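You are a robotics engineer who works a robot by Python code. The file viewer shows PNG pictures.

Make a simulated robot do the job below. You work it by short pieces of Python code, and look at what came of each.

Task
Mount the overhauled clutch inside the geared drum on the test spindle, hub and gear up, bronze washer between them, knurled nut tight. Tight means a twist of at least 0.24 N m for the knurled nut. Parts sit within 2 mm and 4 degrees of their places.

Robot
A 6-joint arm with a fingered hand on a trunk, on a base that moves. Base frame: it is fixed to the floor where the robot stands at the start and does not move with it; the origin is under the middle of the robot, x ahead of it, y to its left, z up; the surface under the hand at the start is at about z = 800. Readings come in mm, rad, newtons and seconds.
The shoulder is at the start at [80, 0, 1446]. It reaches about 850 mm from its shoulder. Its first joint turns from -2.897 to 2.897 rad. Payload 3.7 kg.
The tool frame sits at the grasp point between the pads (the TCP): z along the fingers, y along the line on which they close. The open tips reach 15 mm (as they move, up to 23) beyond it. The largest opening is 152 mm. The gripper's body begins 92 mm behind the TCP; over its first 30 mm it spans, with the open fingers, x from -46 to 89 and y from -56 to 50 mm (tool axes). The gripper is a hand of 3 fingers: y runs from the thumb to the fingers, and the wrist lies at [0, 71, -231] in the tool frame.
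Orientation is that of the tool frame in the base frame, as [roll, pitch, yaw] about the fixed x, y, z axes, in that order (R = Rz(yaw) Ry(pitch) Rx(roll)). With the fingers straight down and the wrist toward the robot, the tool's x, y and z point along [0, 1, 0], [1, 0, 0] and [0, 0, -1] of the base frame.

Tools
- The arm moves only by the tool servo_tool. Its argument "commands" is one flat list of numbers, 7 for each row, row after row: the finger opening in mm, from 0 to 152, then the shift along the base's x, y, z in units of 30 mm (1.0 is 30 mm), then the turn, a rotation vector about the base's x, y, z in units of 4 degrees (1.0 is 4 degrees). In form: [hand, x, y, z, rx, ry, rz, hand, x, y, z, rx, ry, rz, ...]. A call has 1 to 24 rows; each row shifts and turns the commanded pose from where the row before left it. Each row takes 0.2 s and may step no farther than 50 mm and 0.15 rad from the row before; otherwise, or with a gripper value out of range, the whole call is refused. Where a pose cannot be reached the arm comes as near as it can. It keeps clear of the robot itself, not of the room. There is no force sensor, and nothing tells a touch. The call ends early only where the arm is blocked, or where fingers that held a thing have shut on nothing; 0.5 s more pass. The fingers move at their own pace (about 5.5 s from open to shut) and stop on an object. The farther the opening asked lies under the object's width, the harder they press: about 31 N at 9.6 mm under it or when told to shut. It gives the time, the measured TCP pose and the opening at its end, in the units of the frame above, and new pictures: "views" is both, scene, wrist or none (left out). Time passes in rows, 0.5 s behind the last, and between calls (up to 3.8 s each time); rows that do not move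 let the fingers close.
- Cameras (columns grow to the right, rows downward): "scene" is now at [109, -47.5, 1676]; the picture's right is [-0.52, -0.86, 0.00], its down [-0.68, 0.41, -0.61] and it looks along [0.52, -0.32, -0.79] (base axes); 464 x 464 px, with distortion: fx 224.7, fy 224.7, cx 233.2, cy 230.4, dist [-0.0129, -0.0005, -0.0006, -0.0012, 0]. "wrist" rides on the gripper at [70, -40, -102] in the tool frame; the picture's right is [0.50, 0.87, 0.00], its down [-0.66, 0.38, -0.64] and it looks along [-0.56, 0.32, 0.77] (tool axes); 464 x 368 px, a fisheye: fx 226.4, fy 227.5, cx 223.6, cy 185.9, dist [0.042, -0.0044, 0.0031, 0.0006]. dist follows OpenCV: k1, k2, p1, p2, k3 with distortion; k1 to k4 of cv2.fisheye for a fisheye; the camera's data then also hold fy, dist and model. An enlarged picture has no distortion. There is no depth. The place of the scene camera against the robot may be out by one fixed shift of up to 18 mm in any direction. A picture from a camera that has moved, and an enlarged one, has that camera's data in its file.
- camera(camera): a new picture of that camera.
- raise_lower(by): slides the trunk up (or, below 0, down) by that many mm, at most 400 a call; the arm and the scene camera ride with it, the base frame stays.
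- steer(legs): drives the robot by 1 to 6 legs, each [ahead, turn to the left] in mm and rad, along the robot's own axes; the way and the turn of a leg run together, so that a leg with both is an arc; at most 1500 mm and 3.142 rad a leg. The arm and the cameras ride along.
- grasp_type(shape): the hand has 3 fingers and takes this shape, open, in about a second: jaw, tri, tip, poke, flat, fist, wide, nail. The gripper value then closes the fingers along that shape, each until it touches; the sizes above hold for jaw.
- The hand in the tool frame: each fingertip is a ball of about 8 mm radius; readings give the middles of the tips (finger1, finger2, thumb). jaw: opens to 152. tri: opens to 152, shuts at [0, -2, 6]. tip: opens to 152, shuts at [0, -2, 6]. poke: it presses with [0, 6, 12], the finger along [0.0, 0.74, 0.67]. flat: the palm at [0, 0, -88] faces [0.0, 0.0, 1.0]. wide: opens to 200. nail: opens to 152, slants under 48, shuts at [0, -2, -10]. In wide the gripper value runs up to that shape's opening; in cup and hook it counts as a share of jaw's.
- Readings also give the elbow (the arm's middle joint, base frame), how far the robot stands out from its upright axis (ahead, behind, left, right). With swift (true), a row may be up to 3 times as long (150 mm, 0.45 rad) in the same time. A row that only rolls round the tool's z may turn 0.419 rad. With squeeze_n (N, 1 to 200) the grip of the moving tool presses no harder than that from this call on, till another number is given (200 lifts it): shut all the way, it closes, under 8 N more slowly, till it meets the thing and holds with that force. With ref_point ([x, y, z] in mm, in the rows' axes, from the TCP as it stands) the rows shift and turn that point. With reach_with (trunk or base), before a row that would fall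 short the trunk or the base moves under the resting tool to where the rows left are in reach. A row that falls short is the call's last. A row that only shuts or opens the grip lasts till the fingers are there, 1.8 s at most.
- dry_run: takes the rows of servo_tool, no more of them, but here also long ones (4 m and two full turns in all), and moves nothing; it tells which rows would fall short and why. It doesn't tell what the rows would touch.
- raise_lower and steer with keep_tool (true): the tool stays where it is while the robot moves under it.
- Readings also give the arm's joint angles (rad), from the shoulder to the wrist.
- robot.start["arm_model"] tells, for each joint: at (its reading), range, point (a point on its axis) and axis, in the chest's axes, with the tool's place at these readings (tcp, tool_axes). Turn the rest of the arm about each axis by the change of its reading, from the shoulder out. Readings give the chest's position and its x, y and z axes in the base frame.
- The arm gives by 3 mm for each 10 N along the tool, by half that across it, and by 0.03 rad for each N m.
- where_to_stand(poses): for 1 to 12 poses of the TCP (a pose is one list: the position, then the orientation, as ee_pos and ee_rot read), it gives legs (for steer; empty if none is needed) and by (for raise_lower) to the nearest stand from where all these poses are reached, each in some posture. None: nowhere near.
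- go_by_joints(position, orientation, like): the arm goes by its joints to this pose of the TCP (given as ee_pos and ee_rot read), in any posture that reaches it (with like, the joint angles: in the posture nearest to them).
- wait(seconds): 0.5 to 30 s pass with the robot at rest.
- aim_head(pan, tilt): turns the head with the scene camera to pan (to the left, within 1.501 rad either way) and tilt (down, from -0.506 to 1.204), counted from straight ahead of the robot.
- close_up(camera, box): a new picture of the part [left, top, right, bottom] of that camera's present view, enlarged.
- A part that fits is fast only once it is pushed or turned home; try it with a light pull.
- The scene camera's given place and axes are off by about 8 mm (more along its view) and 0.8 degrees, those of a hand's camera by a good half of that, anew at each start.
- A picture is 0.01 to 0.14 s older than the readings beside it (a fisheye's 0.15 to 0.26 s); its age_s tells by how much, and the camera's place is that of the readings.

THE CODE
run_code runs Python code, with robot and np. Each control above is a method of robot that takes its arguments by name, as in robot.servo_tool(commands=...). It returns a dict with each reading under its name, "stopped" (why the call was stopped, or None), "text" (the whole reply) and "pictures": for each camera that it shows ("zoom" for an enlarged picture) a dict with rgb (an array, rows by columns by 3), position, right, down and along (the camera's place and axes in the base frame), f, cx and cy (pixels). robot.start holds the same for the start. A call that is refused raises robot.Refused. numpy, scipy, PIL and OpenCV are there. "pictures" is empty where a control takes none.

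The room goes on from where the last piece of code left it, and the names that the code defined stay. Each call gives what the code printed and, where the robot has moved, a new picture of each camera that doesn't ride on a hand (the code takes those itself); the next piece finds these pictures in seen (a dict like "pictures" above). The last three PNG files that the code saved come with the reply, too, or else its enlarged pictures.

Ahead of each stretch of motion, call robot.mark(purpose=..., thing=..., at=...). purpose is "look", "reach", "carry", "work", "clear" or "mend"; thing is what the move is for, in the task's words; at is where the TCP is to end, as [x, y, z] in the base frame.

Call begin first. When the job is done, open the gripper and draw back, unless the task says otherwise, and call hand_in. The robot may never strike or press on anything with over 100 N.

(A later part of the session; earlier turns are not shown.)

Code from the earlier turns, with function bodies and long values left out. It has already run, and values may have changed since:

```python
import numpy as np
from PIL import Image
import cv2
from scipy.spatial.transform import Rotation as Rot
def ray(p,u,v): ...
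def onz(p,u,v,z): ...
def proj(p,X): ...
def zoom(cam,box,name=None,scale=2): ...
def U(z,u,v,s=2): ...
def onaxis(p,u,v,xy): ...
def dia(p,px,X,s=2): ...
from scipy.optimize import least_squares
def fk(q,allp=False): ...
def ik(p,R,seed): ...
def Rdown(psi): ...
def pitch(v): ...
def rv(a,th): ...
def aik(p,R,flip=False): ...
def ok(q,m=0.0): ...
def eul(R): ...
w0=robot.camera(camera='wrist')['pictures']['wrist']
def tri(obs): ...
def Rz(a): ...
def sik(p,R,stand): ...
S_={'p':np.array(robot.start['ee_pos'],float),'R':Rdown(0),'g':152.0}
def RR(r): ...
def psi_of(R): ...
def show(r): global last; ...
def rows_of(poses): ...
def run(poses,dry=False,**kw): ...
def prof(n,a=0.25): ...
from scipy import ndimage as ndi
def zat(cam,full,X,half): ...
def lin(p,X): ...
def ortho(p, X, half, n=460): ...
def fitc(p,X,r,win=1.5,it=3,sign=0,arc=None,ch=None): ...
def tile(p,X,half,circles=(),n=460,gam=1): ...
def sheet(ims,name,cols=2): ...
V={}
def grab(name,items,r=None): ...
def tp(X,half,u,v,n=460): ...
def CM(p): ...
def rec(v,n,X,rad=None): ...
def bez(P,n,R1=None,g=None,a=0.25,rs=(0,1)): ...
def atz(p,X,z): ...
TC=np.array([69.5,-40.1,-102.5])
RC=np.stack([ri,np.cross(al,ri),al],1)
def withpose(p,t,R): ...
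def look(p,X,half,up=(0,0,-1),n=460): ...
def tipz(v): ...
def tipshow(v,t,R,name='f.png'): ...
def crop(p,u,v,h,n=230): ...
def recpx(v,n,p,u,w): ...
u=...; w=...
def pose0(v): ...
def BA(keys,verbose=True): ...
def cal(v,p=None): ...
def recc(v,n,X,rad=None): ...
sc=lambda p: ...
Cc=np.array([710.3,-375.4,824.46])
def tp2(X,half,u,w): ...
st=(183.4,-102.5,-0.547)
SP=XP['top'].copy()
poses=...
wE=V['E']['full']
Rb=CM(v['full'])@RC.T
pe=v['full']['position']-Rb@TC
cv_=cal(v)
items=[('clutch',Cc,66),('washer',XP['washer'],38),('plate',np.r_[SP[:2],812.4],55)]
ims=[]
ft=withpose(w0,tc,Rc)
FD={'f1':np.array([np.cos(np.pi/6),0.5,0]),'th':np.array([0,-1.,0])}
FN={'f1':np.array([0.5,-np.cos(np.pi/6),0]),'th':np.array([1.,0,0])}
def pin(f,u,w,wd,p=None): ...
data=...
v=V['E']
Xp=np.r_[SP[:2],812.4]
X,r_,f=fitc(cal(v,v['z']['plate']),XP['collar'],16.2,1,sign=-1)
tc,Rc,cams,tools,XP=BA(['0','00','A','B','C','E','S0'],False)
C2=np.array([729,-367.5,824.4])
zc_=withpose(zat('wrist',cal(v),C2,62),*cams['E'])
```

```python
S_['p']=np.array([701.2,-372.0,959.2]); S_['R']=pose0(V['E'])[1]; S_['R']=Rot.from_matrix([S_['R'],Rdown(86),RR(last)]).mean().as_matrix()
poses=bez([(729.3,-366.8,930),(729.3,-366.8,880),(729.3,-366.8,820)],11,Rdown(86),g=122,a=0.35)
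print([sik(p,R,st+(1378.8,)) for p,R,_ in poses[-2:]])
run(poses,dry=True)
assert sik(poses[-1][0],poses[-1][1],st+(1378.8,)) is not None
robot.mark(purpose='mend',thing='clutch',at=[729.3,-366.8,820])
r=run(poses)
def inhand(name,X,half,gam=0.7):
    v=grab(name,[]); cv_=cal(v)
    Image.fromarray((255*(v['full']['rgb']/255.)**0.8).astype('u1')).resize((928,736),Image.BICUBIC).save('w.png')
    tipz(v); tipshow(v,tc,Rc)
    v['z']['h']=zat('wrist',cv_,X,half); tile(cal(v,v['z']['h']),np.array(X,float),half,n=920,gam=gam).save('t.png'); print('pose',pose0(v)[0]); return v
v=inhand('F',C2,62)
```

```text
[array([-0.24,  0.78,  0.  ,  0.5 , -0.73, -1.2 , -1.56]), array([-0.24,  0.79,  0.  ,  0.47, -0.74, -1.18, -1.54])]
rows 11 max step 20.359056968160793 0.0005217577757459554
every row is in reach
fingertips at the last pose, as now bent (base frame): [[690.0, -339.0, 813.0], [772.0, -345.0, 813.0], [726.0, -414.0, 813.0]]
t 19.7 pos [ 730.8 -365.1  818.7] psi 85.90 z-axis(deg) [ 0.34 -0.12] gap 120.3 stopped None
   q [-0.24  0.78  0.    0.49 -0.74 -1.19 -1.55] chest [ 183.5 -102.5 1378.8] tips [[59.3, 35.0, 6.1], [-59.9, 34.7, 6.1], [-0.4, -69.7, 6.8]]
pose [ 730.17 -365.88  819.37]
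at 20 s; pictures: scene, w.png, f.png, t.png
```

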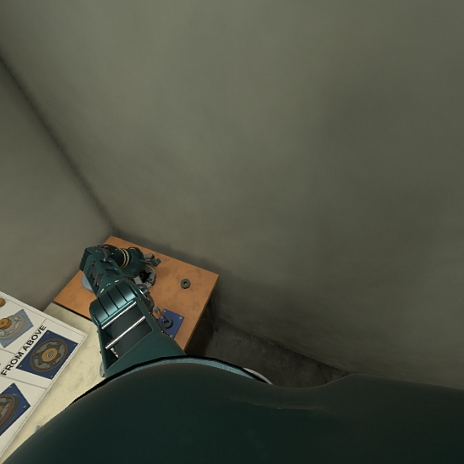

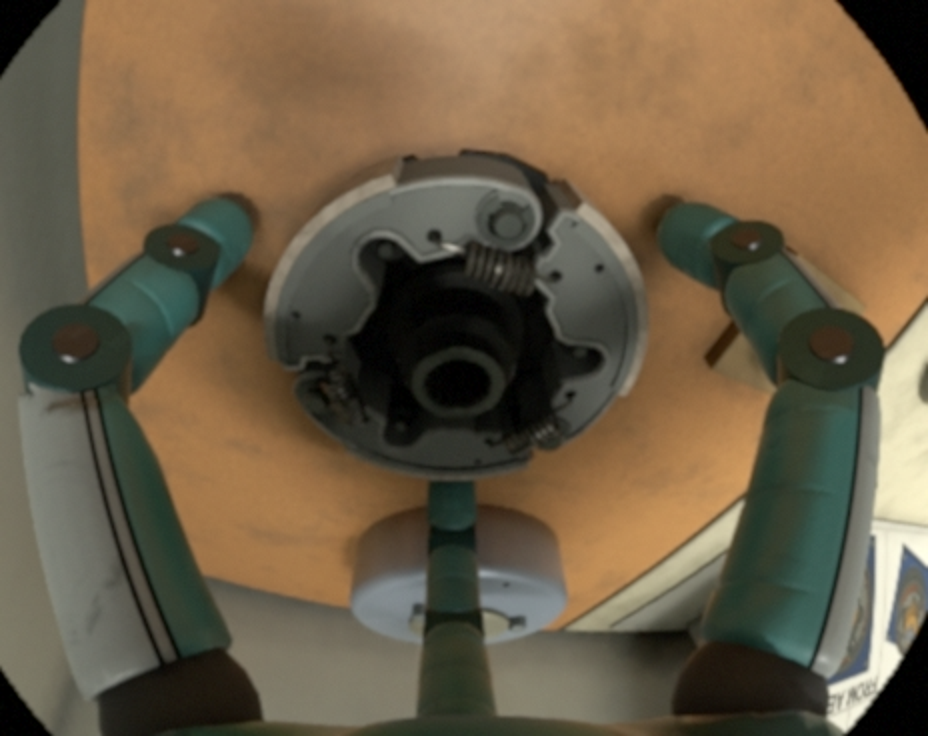

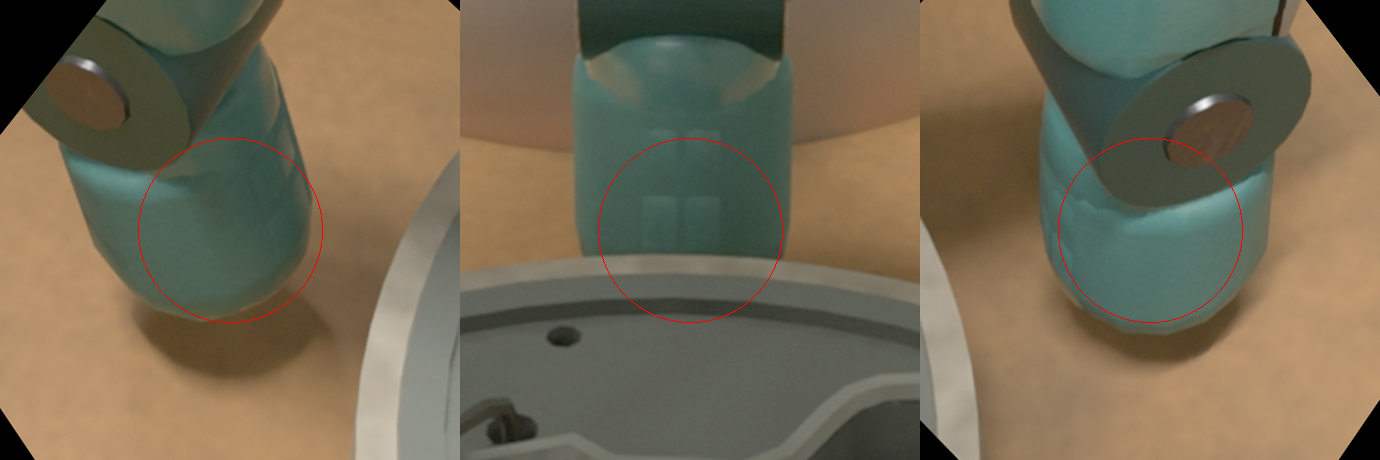

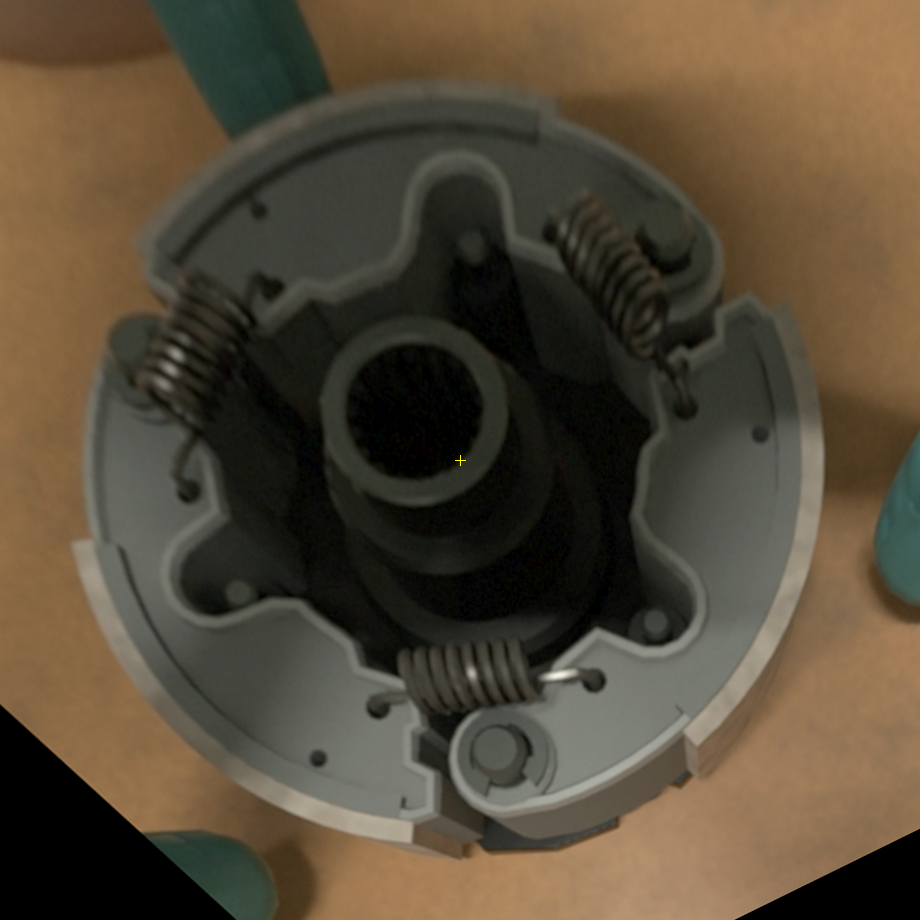

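```python
r=run([(S_['p'],S_['R'],0)],squeeze_n=18)
v=inhand('G',C2,62)
```

```text
t 21.6 pos [ 730.5 -364.8  818.8] psi 86.01 z-axis(deg) [ 0.34 -0.11] gap 96.5 stopped None
   q [-0.24  0.78  0.    0.49 -0.74 -1.19 -1.55] chest [ 183.4 -102.3 1378.8] tips [[49.9, 29.4, 6.2], [-48.7, 27.7, 6.0], [0.4, -57.0, 5.7]]
pose [ 729.82 -365.56  819.42]
at 22 s; pictures: scene, w.png, f.png, t.png
```

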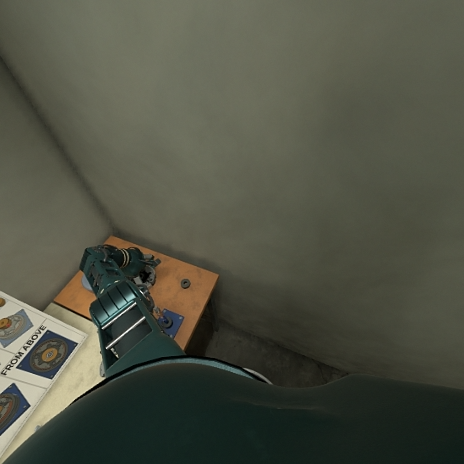

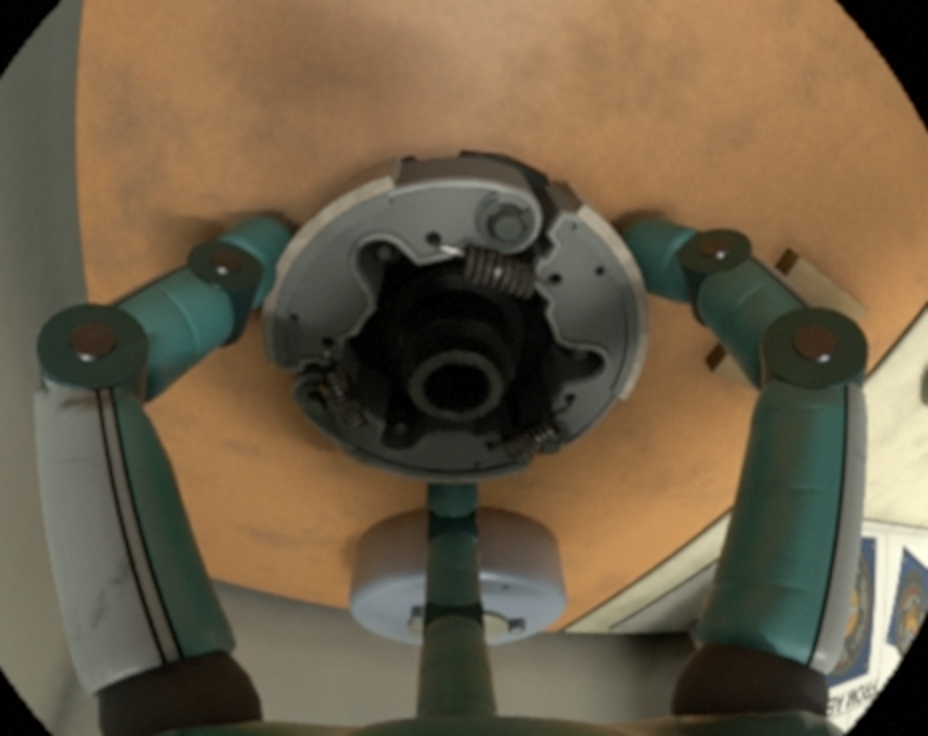

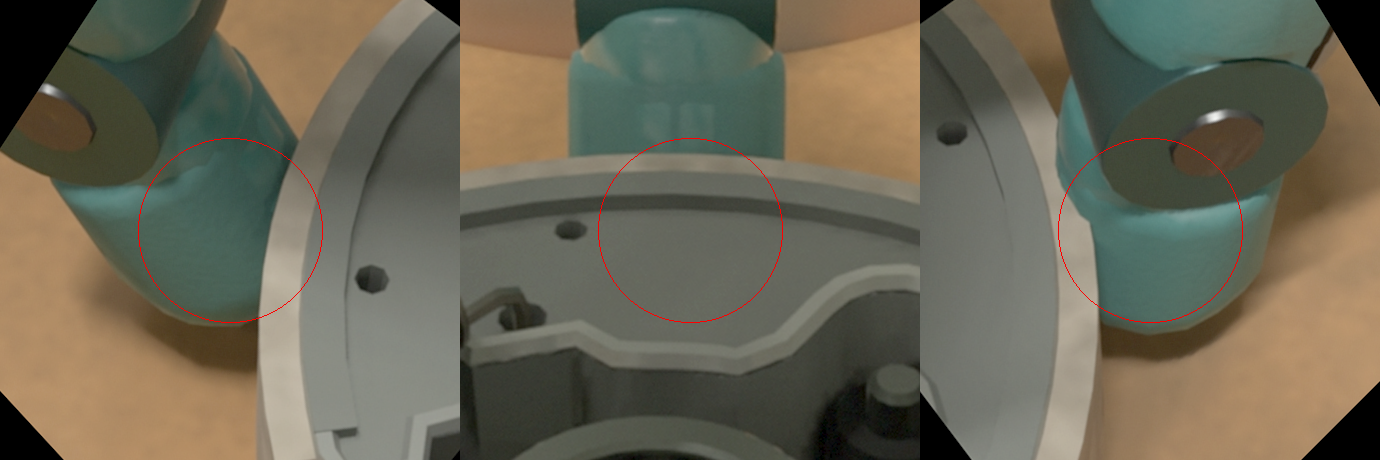

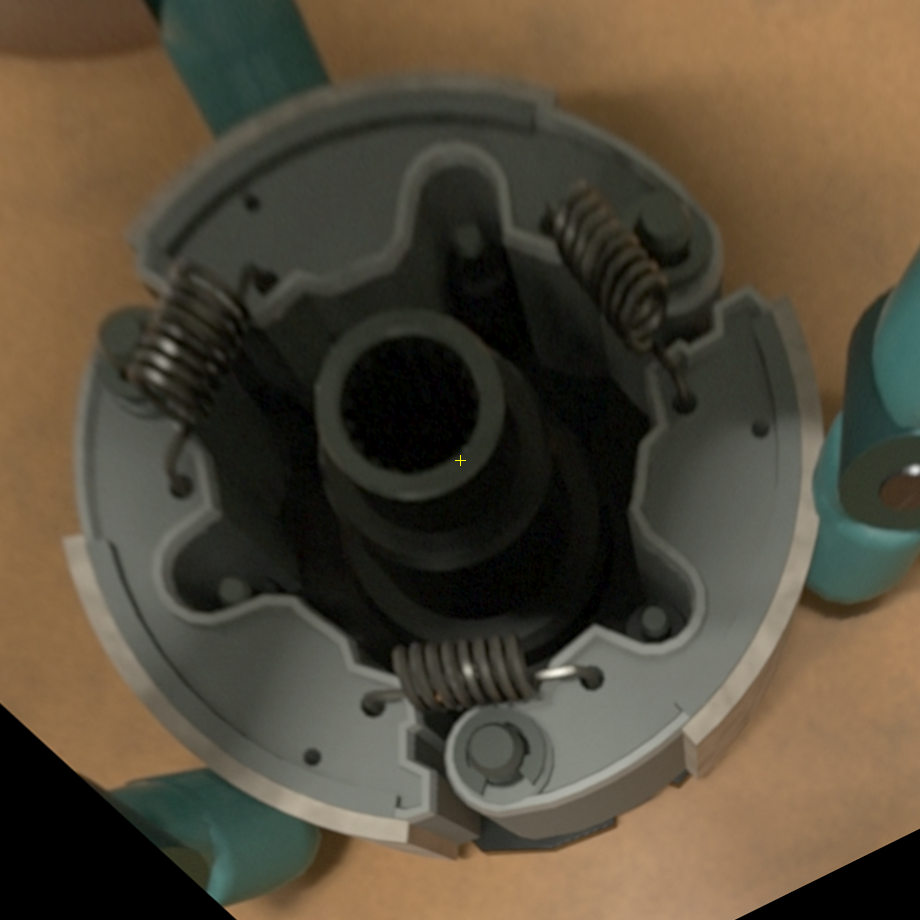

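```python
BOX=[125,60,335,270]
iG=zoom('wrist',BOX)
# clutch model points (top face of the shoes), relative to its centre
mp=np.array([tp2(C2,62,*q) for q in [(771,427),(316,759),(259,201),(696,400),(601,679),(379,706),(185,486)]]); cen=mp[:3].mean(0); mp-=cen; mp*=43.45/np.linalg.norm(mp[:3],axis=1).mean()
pg=np.array([tp2(C2,62,*q) for q in [(760,428),(312,757),(252,203),(684,402),(591,678),(373,705),(180,485)]])
uvG=np.stack(lin(cal(V['G'],iG),pg),1)
def track(a,b,uv):
    ga,gb=[cv2.cvtColor(x['rgb'],cv2.COLOR_RGB2GRAY).astype('f4') for x in (a,b)]; out=[]
    for u,w in uv:
        T=cv2.getRectSubPix(ga,(31,31),(float(u),float(w))); I=cv2.getRectSubPix(gb,(91,91),(float(u),float(w)))
        m=cv2.resize(cv2.matchTemplate(I,T,cv2.TM_CCOEFF_NORMED),None,fx=9,fy=9,interpolation=cv2.INTER_CUBIC); j,i=np.unravel_index(m.argmax(),m.shape)
        out.append((u+(i-4)/9-30,w+(j-4)/9-30))
    return np.array(out)
def clutchpose(im,uv):
    p=withpose(im,tc,Rc); Rn=Rdown(86).T
    f=lambda x:(np.stack(lin(p,x[:3]+mp@(Rot.from_rotvec(x[3:]).as_matrix()@Rn).T),1)-uv).ravel()
    o=least_squares(f,[0,0,-5,0,0,0],loss='soft_l1'); print('clutch top-face centre in tool',o.x[:3],'rot deg',np.degrees(o.x[3:]),'rms',o.fun.std().round(2)); return o.x
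clutchpose(iG,uvG)
robot.mark(purpose='carry',thing='clutch',at=[542.8,-280.7,880])
r=run(bez([S_['p']+[0,0,12]],4,g=0,a=0.4))
iH=zoom('wrist',BOX); uvH=track(iG,iH,uvG); clutchpose(iH,uvH)
sheet([Image.fromarray(x['rgb']) for x in (iG,iH)],'t.png')
```

```text
clutch top-face centre in tool [ 0.83  0.8  -4.26] rot deg [-0.17 -0.31  0.03] rms 0.29
t 22.7 pos [ 730.4 -366.8  830.6] psi 85.96 z-axis(deg) [ 0.06 -0.03] gap 96.6 stopped None
   q [-0.24  0.74  0.    0.63 -0.72 -1.26 -1.61] chest [ 184.4 -103.  1378.1] tips [[49.9, 29.4, 6.2], [-48.7, 27.7, 6.0], [0.4, -57.0, 5.7]]
clutch top-face centre in tool [ 0.77  0.85 -3.85] rot deg [-0.11 -0.47  0.13] rms 0.29
at 23 s; pictures: scene, t.png
```

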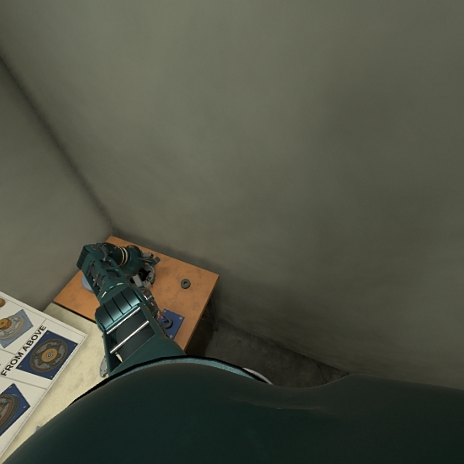

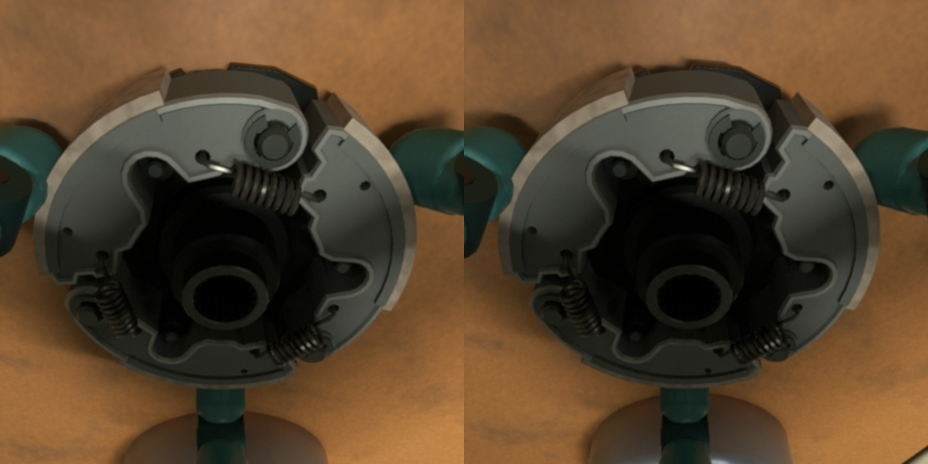

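```python
iH2=zoom('wrist',BOX); uvH2=track(iG,iH2,uvG); clutchpose(iH2,uvH2)
print(last['text'])
SP=XP['top'].copy()
poses=bez([(729.3,-366.8,960),(730,-367,1025),(625,-320,1010),(SP[0],SP[1],998)],22,Rdown(121),g=0,a=0.3,rs=(0.05,0.97))
for p,R,_ in poses[::2]: print(p,np.hypot(p[0]-SP[0],p[1]-SP[1]).round(),round(psi_of(R)),sik(p,R,st+(1378.8,)))
run(poses,dry=True)
```

```text
clutch top-face centre in tool [ 0.77  0.85 -3.85] rot deg [-0.11 -0.47  0.13] rms 0.29
clock: 22.7
ee_pos: [730.4, -366.8, 830.6]
ee_rot: [3.142, 0.001, 3.071]
finger_gap: 96.6
shape: jaw
fingertips: [[49.9, 29.4, 6.2], [-48.7, 27.7, 6.0], [0.4, -57.0, 5.7]]
joint angles: [-0.241, 0.738, 0.0, 0.627, -0.717, -1.262, -1.613]
elbow: [495.4, -218.1, 1150.0]
joints allow a turn about the tool's z of: [0.175, -1.047]
trunk travel left (down, up): [-738.0, 102.0]
robot x, y, heading: [182.7, -99.9, -0.547]
stands out: [657.0, 268.0, 304.0, 304.0]
chest position: [184.4, -103.0, 1378.1]
chest axes: [[0.8544, -0.5197, -0.0012], [0.5197, 0.8544, -0.0002], [0.0011, -0.0005, 1.0]]
head pan, tilt: [-0.543, 0.913]
[ 729.3  -366.8   833.67] 205.0 86 [-0.24  0.74  0.    0.62 -0.71 -1.26 -1.62]
[ 729.29 -366.8   847.01] 205.0 86 [-0.24  0.72  0.    0.73 -0.7  -1.33 -1.67]
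[ 729.06 -366.69  873.69] 205.0 89 [-0.24  0.67  0.    0.92 -0.68 -1.4  -1.81]
[ 727.03 -365.76  913.37] 203.0 93 [-0.24  0.64  0.    1.13 -0.65 -1.5  -1.98]
[ 718.17 -361.75  956.15] 193.0 98 [-0.23  0.61  0.    1.35 -0.62 -1.6  -2.16]
[ 693.57 -350.59  990.03] 166.0 103 [-0.23  0.55  0.    1.6  -0.59 -1.71 -2.33]
[ 656.02 -333.45 1004.29] 125.0 108 [-0.24  0.46  0.    1.84 -0.56 -1.8  -2.47]
[ 616.12 -315.08 1006.1 ] 81.0 113 [-0.24  0.35  0.    2.04 -0.53 -1.85 -2.57]
[ 580.18 -298.36 1003.1 ] 41.0 117 [-0.25  0.24  0.    2.21 -0.5  -1.87 -2.64]
[ 556.22 -287.07  999.94] 15.0 120 [-0.25  0.16  0.    2.3  -0.47 -1.88 -2.68]
[ 544.27 -281.39  998.22] 2.0 121 [-0.26  0.13  0.    2.35 -0.47 -1.88 -2.69]
rows 22 max step 22.006714399026787 0.04311584120539359
every row is in reach
fingertips at the last pose, as now bent (base frame): [[485.0, -281.0, 991.0], [570.0, -231.0, 991.0], [572.0, -329.0, 991.0]]
at 23 s; pictures: scene, 096_zoom.png
```

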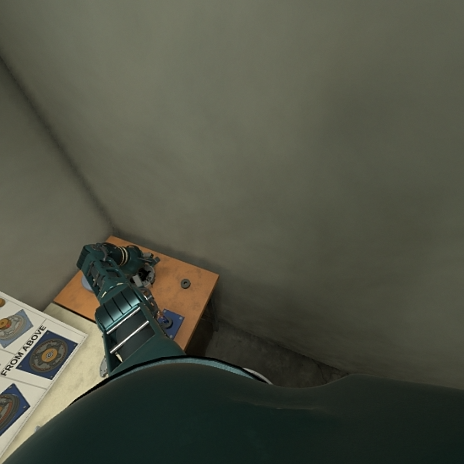

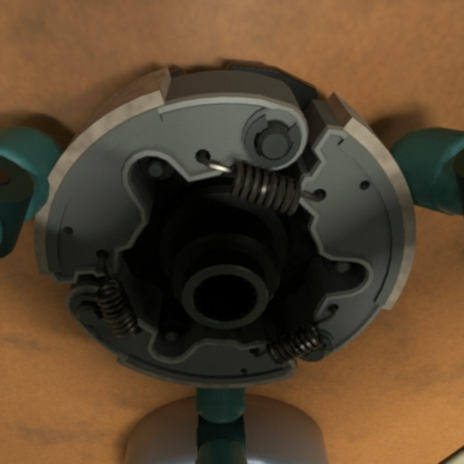

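```python
r=run(bez([S_['p']+[0,0,30]],5,Rdown(89),g=0,a=0.4))
iH2=zoom('wrist',BOX,'z.png',1); uvH2=track(iG,iH2,uvG); clutchpose(iH2,uvH2)
```

```text
t 24.2 pos [ 730.2 -365.6  861.7] psi 88.76 z-axis(deg) [0.   0.03] gap 96.6 stopped None
   q [-0.24  0.68  0.    0.85 -0.68 -1.36 -1.77] chest [ 184.3 -102.8 1378.1] tips [[49.9, 29.4, 6.2], [-48.7, 27.7, 6.0], [0.4, -57.0, 5.7]]
clutch top-face centre in tool [ 0.77  0.84 -3.87] rot deg [-0.08 -0.47  0.13] rms 0.27
at 24 s; pictures: scene, z.png
```

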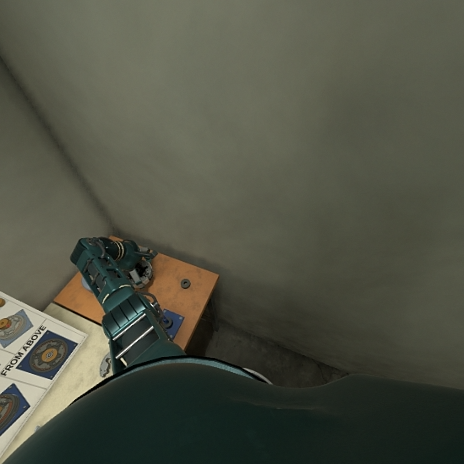

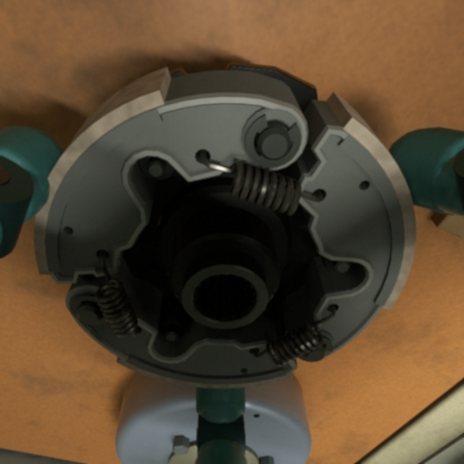

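```python
poses=bez([(729.3,-366.8,965),(725,-365,1022),(625,-320,1008),(543.3,-281.4,998)],18,Rdown(121),g=0,a=0.3,rs=(0.0,0.97))
r=run(poses)
iI=zoom('wrist',BOX); uvI=track(iG,iI,uvG); xI=clutchpose(iI,uvI)
def marks(name,items,cols=3):
    v=grab(name,[]); cv_=cal(v); ims=[]; v['it']={}
    Image.fromarray((255*(v['full']['rgb']/255.)**0.8).astype('u1')).resize((928,736),Image.BICUBIC).save('w.png')
    for n,X,h in items:
        try: v['z'][n]=zat('wrist',cv_,X,h); ims.append(tile(cal(v,v['z'][n]),np.array(X,float),h,gam=0.7)); v['it'][n]=(np.array(X,float),h)
        except Exception as e: print(n,'not in view')
    if ims: sheet(ims,'t.png',cols)
    print('pose',pose0(v)[0],list(v['it'])); return v
v=marks('I',[('nut',XP['nut'],26),('washer',XP['washer'],38),('plate',np.r_[SP[:2],812.4],55)])
def szoom(X,h,name='s.png'):
    s=robot.camera(camera='scene')['pictures']['scene']; u,w=proj(s,np.array(X)+[-3,-6,19])[0]
    return zoom('scene',[u-h,w-h,u+h,w+h],name)
sI=szoom(SP,32)
```

```text
t 28.2 pos [ 543.  -281.3  997.2] psi 121.03 z-axis(deg) [ 0.15 -0.02] gap 96.8 stopped None
   q [-0.25  0.12  0.    2.36 -0.47 -1.88 -2.69] chest [ 184.1 -102.5 1377.8] tips [[49.1, 29.2, 6.3], [-48.7, 27.7, 6.0], [0.4, -57.0, 5.7]]
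clutch top-face centre in tool [ 0.79  0.7  -3.61] rot deg [-0.85 -0.11  0.08] rms 4.57
pose [ 543.1  -281.56  997.85] ['nut', 'washer', 'plate']
at 28 s; pictures: scene, w.png, t.png, s.png
```

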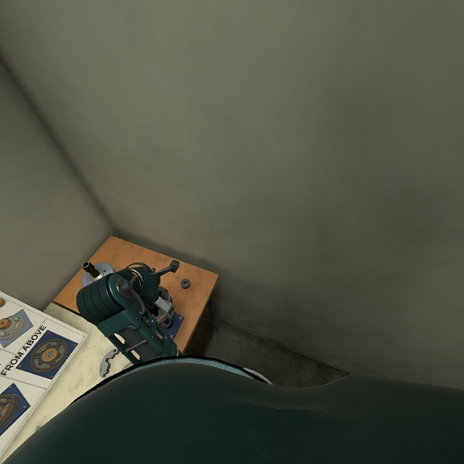

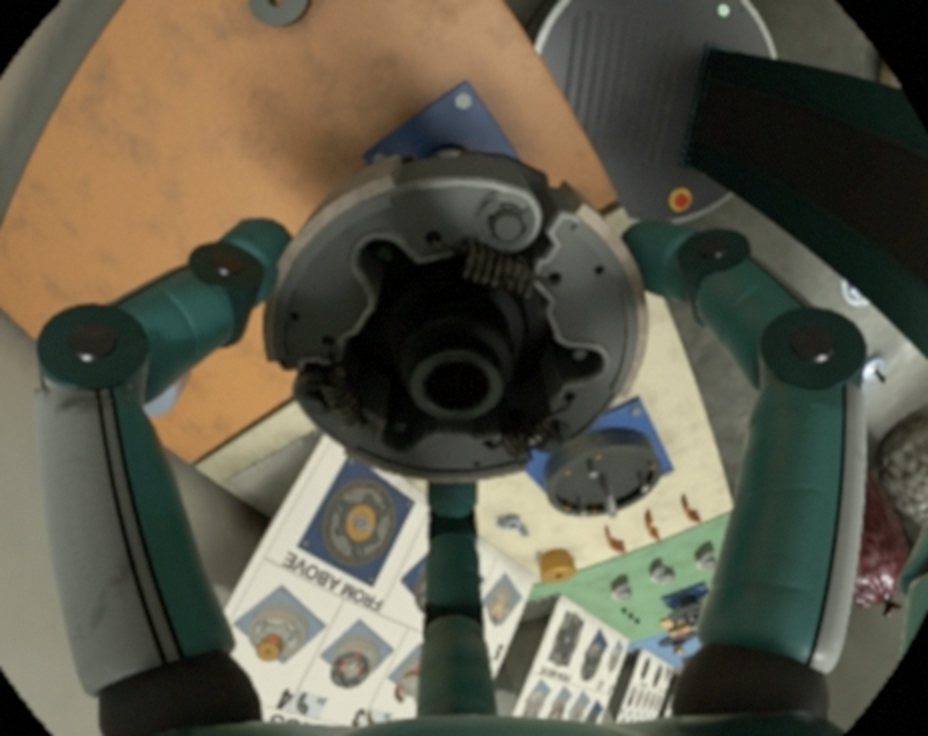

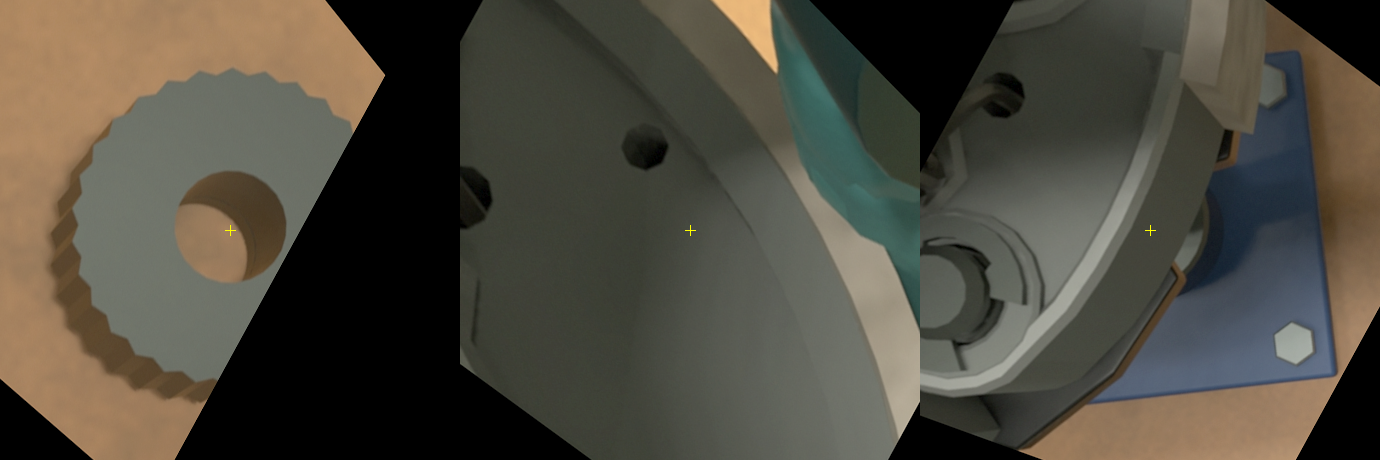

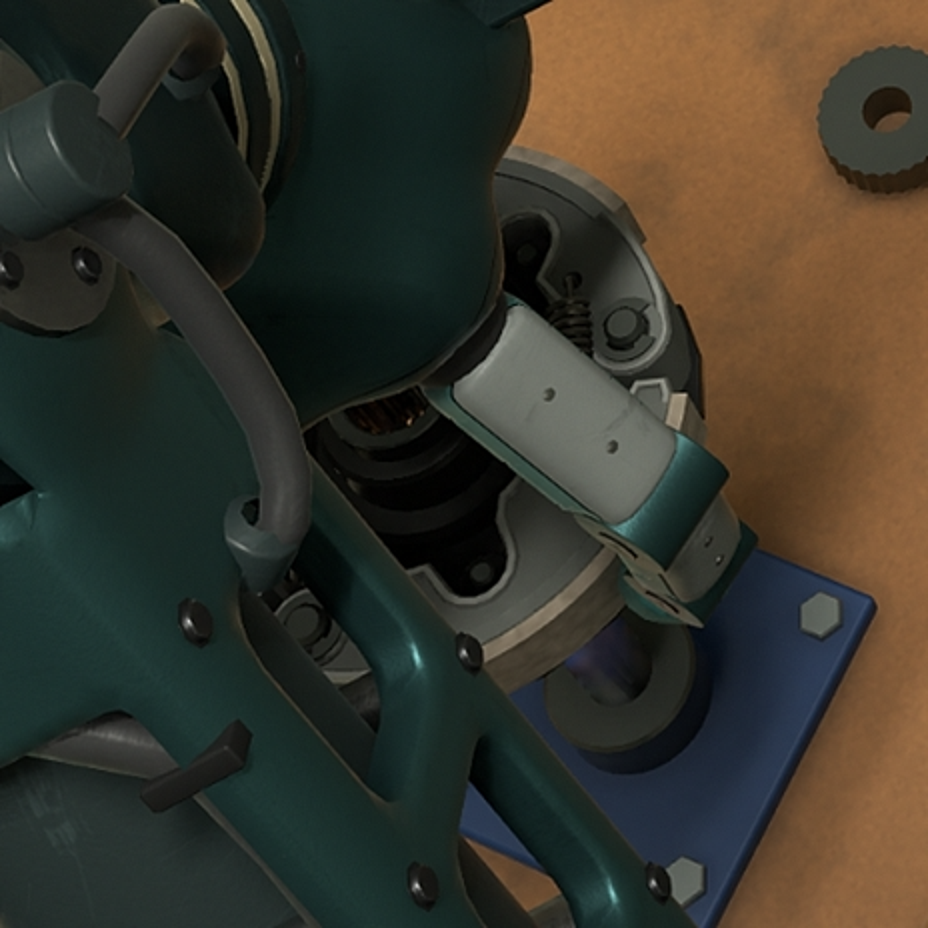

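```python
v=V['I']; recc(v,'b2',tp(*v['it']['plate'],1294,343.3)); X,r_,f=fitc(cal(v,v['z']['nut']),XP['nut'],6.3,1); print(X,r_,f); recc(v,'nut',X)
S_['p']=np.array([543.0,-281.5,997.8])
r=run(bez([(543.8,-281.0,994),(543.8,-281.0,988),(543.8,-281.0,973)],5,g=0,a=0.3))
iJ=zoom('wrist',BOX,'z.png',2); uvJ=track(iI,iJ,uvH2); clutchpose(iJ,uvJ)
```

```text
[ 572.94 -425.12  818.29] 6.305665853880355 1.0
t 29.8 pos [ 545.5 -279.6  971.8] psi 121.03 z-axis(deg) [ 0.15 -0.02] gap 96.8 stopped None
   q [-0.26  0.07  0.    2.3  -0.46 -1.78 -2.63] chest [ 184.  -102.4 1377.8] tips [[49.1, 29.2, 6.3], [-48.7, 27.7, 6.0], [0.4, -57.0, 5.7]]
clutch top-face centre in tool [ 0.76  0.82 -3.88] rot deg [-0.06 -0.57  0.19] rms 0.31
at 30 s; pictures: scene, z.png
```

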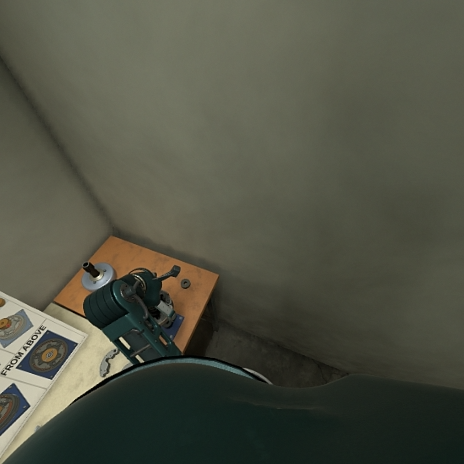

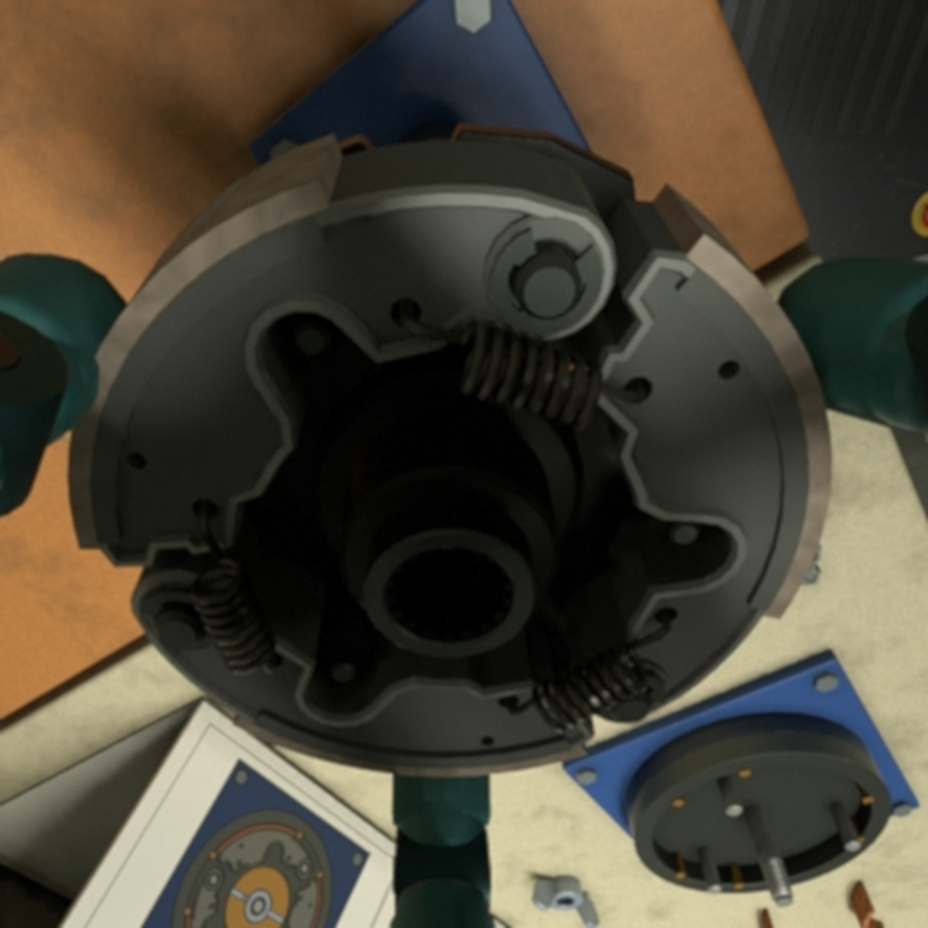

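```python
def blob(p,X,half=9):
    a=ortho(p,np.array(X,float),half,180).astype(float); s=a[...,0]+a[...,1]-0.0*a[...,2]
    c=np.median(s[75:105,75:105]); m=abs(s-c)<0.22*c; m&=(a[...,0]/(a[...,2]+1)>0.8)&(a[...,0]/(a[...,2]+1)<1.35); m=ndi.binary_opening(m,iterations=4)
    L,_=ndi.label(m); m=L==L[90,90]; j,i=ndi.center_of_mass(m); return tp(X,half,i,j,180),m.sum()*(half/90)**2
def where(name,bolts=('b2',)):
    v=grab(name,[]); cv_=cal(v); pt,Rt=pose0(v); out=[]
    for b in bolts:
        try: z=cal(v,zat('wrist',cv_,XP[b],12))
        except Exception: continue
        X,a=blob(z,XP[b]); print(b,'area %.0f'%a,'tool by bolt',pt-(X-XP[b])); out.append(pt-(X-XP[b]))
    print('pose',pt,np.degrees(Rt[:2,2])); return out
where('J')
```

```text
b2 area 63 tool by bolt [ 545.   -280.17  971.89]
pose [ 544.73 -280.12  971.89] [0.22 0.03]
at 30 s; pictures: 115_zoom.png
```

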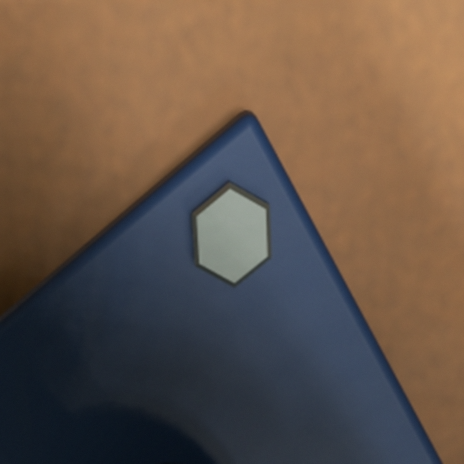

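```python
S_['p']=np.array([544.85,-280.15,972.0])
zs=[969,964,958,950,940,928,916,906,900]
r=run([((543.85,-281.0,z_),S_['R'],0) for z_ in zs])
iK=zoom('wrist',BOX); uvK=track(iJ,iK,uvJ); clutchpose(iK,uvK)
where('K')
v=marks('K',[('top',SP,16)])
zK=zoom('wrist',[150,210,308,368],'z.png')
```

```text
t 32.3 pos [ 544.1 -281.   899.5] psi 120.97 z-axis(deg) [ 0.15 -0.02] gap 96.9 stopped None
   q [-0.26 -0.04  0.    2.12 -0.45 -1.52 -2.51] chest [ 184.  -102.5 1377.8] tips [[49.1, 29.2, 6.3], [-48.7, 27.7, 6.0], [0.4, -57.0, 5.7]]
clutch top-face centre in tool [ 0.97  0.76 -3.59] rot deg [ 0.24  0.7  -0.2 ] rms 7.64
b2 area 24 tool by bolt [ 543.89 -280.89  900.33]
pose [ 543.82 -280.88  900.33] [0.16 0.05]
pose [ 543.82 -280.88  900.33] ['top']
at 32 s; pictures: scene, w.png, t.png, z.png
```

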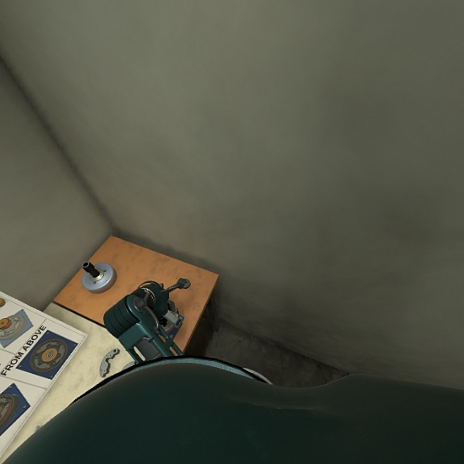

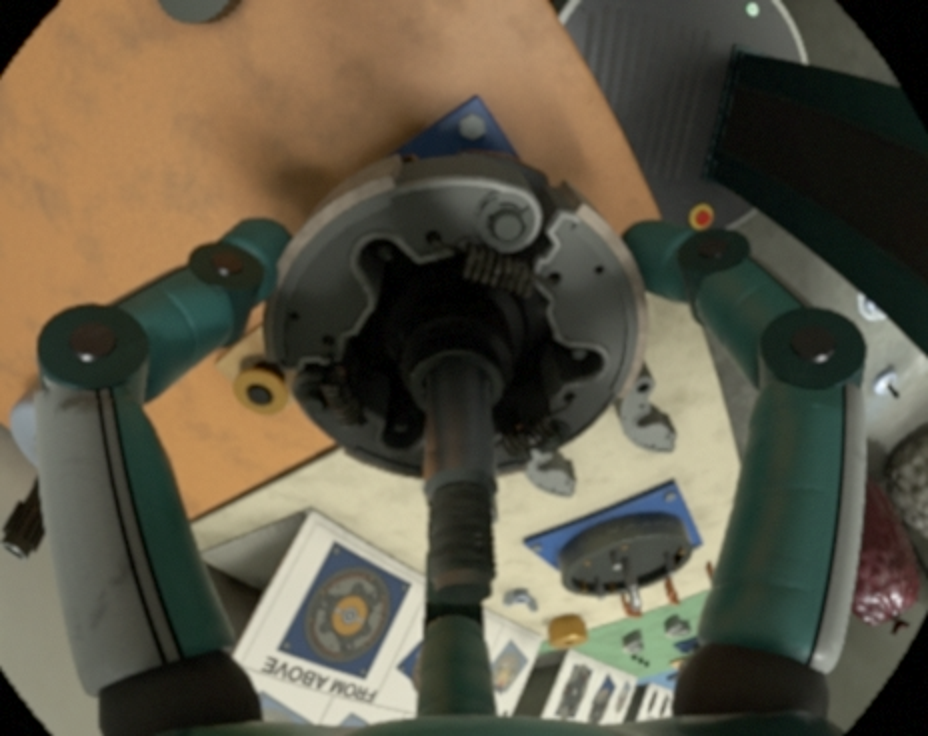

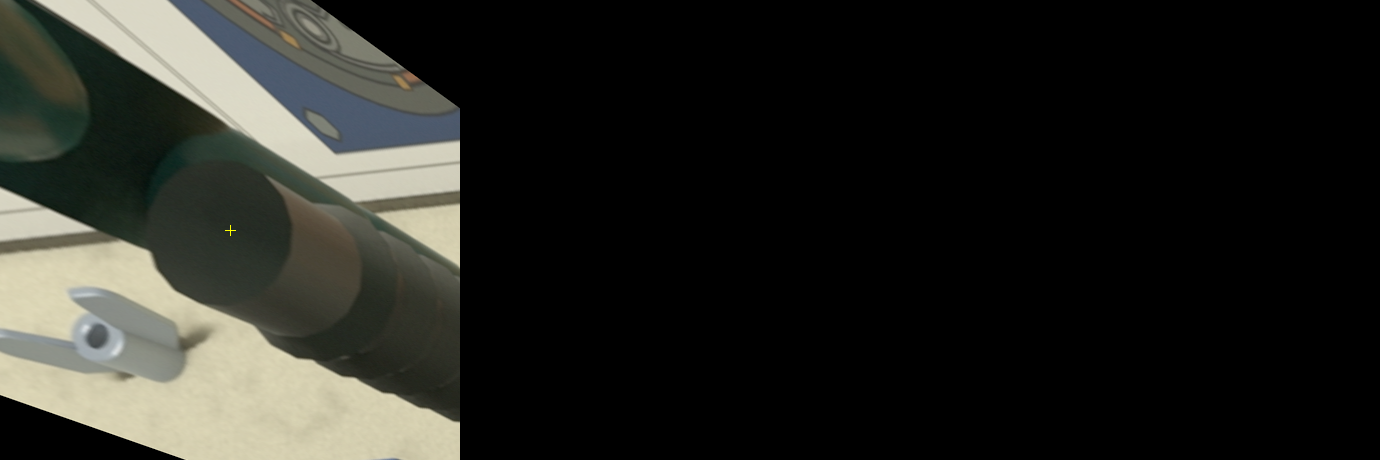

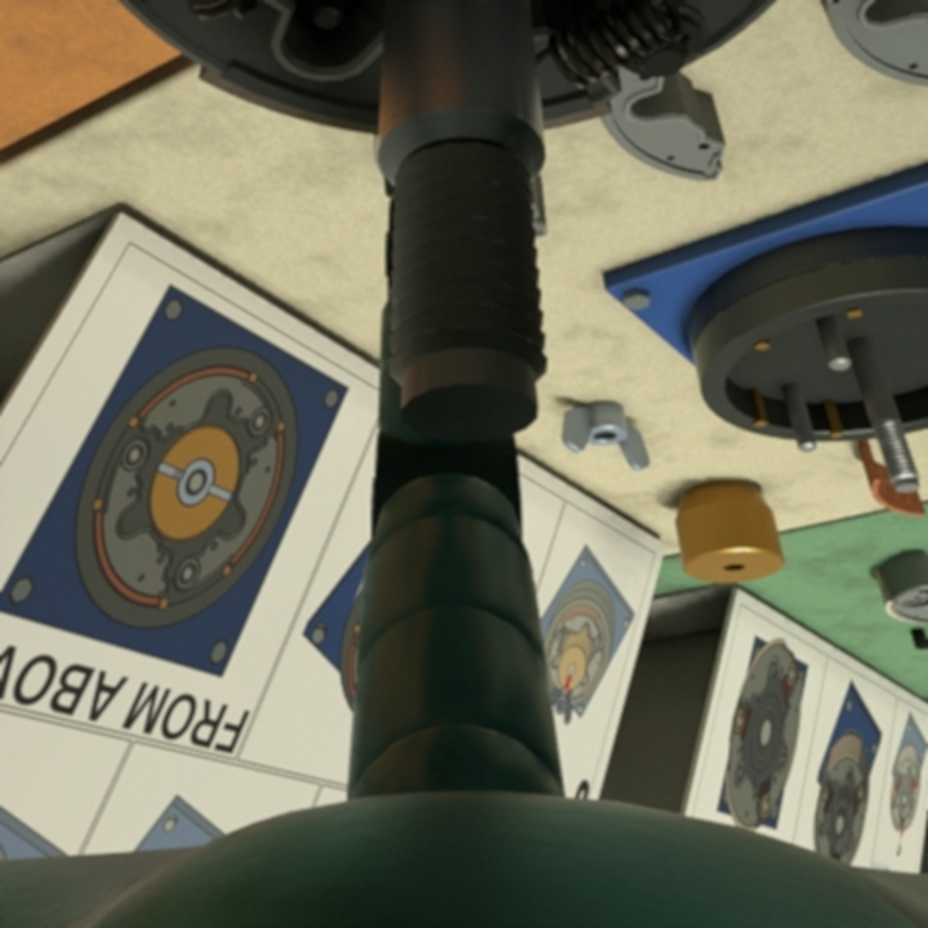

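```python
v=V['K']; X,r_,f=fitc(cal(v,v['z']['top']),tp(SP,16,220,233),5,0.5); print(X,r_,f); recc(v,'top',tp(SP,16,220,233))
zw=zat('wrist',cal(v),XP['washer'],30); X,r_,f=fitc(cal(v,zw),XP['washer'],8.2,1.5,sign=1); print('washer',X,r_,f); recc(v,'washer',X)
zb=zat('wrist',cal(v),XP['b2'],12); X,r_,f=fitc(cal(v,zb),XP['b2'],4.5,1,sign=-1); print('b2',X,r_,f); recc(v,'b2',X)
zd=zat('wrist',cal(v),XP['drum'],40); X,r_,f=fitc(cal(v,zd),XP['drum'],8,3,sign=1); print('drum',X,r_,f)
sheet([tile(cal(v,zw),XP['washer'],30),tile(cal(v,zb),XP['b2'],12),tile(cal(v,zd),XP['drum'],28)],'k.png',3)
d=ray(withpose(zK,tc,Rc),*U(0,465,792)); print('palm silhouette ray at r=45,0:',[tc[2]+d[2]/np.hypot(d[0],d[1])*(np.hypot(*tc[:2])-rr) for rr in (45,0)])
r=run([((543.85,-281.0,z_),S_['R'],0) for z_ in (896,889,883,880)])
r=run([(S_['p'],S_['R'],0),(S_['p'],S_['R'],0),(S_['p'],S_['R'],106)],squeeze_n=1.5)
Cs=np.r_[SP[:2],849.5]
v=inhand('L',Cs,62)
```

```text
[ 542.6  -279.93  966.42] 5.07475145368807 0.9083333333333333
washer [ 675.85 -255.73  826.14] 8.072536114597245 0.75
b2 [ 515.35 -314.8   812.27] 4.62254268241402 0.6833333333333333
drum [ 872.18 -292.08  919.38] 8.015204131670435 0.525
palm silhouette ray at r=45,0: [np.float64(-92.8063877329025), np.float64(-86.94379476741979)]
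t 33.6 pos [ 544.5 -280.6  880.5] psi 120.97 z-axis(deg) [ 0.15 -0.02] gap 96.8 stopped None
   q [-0.25 -0.06  0.    2.06 -0.45 -1.45 -2.48] chest [ 183.8 -102.3 1377.8] tips [[49.5, 29.2, 5.9], [-48.7, 27.7, 6.0], [0.4, -57.0, 5.7]]
t 34.9 pos [ 545. -282.  881.] psi 121.03 z-axis(deg) [ 0.17 -0.07] gap 102.4 stopped None
   q [-0.26 -0.06  0.    2.06 -0.45 -1.45 -2.47] chest [ 183.5 -102.3 1378.3] tips [[52.6, 30.2, 6.2], [-51.9, 30.0, 6.2], [0.5, -60.0, 6.2]]
pose [ 544.32 -281.26  881.35]
at 35 s; pictures: scene, w.png, f.png, t.png
```

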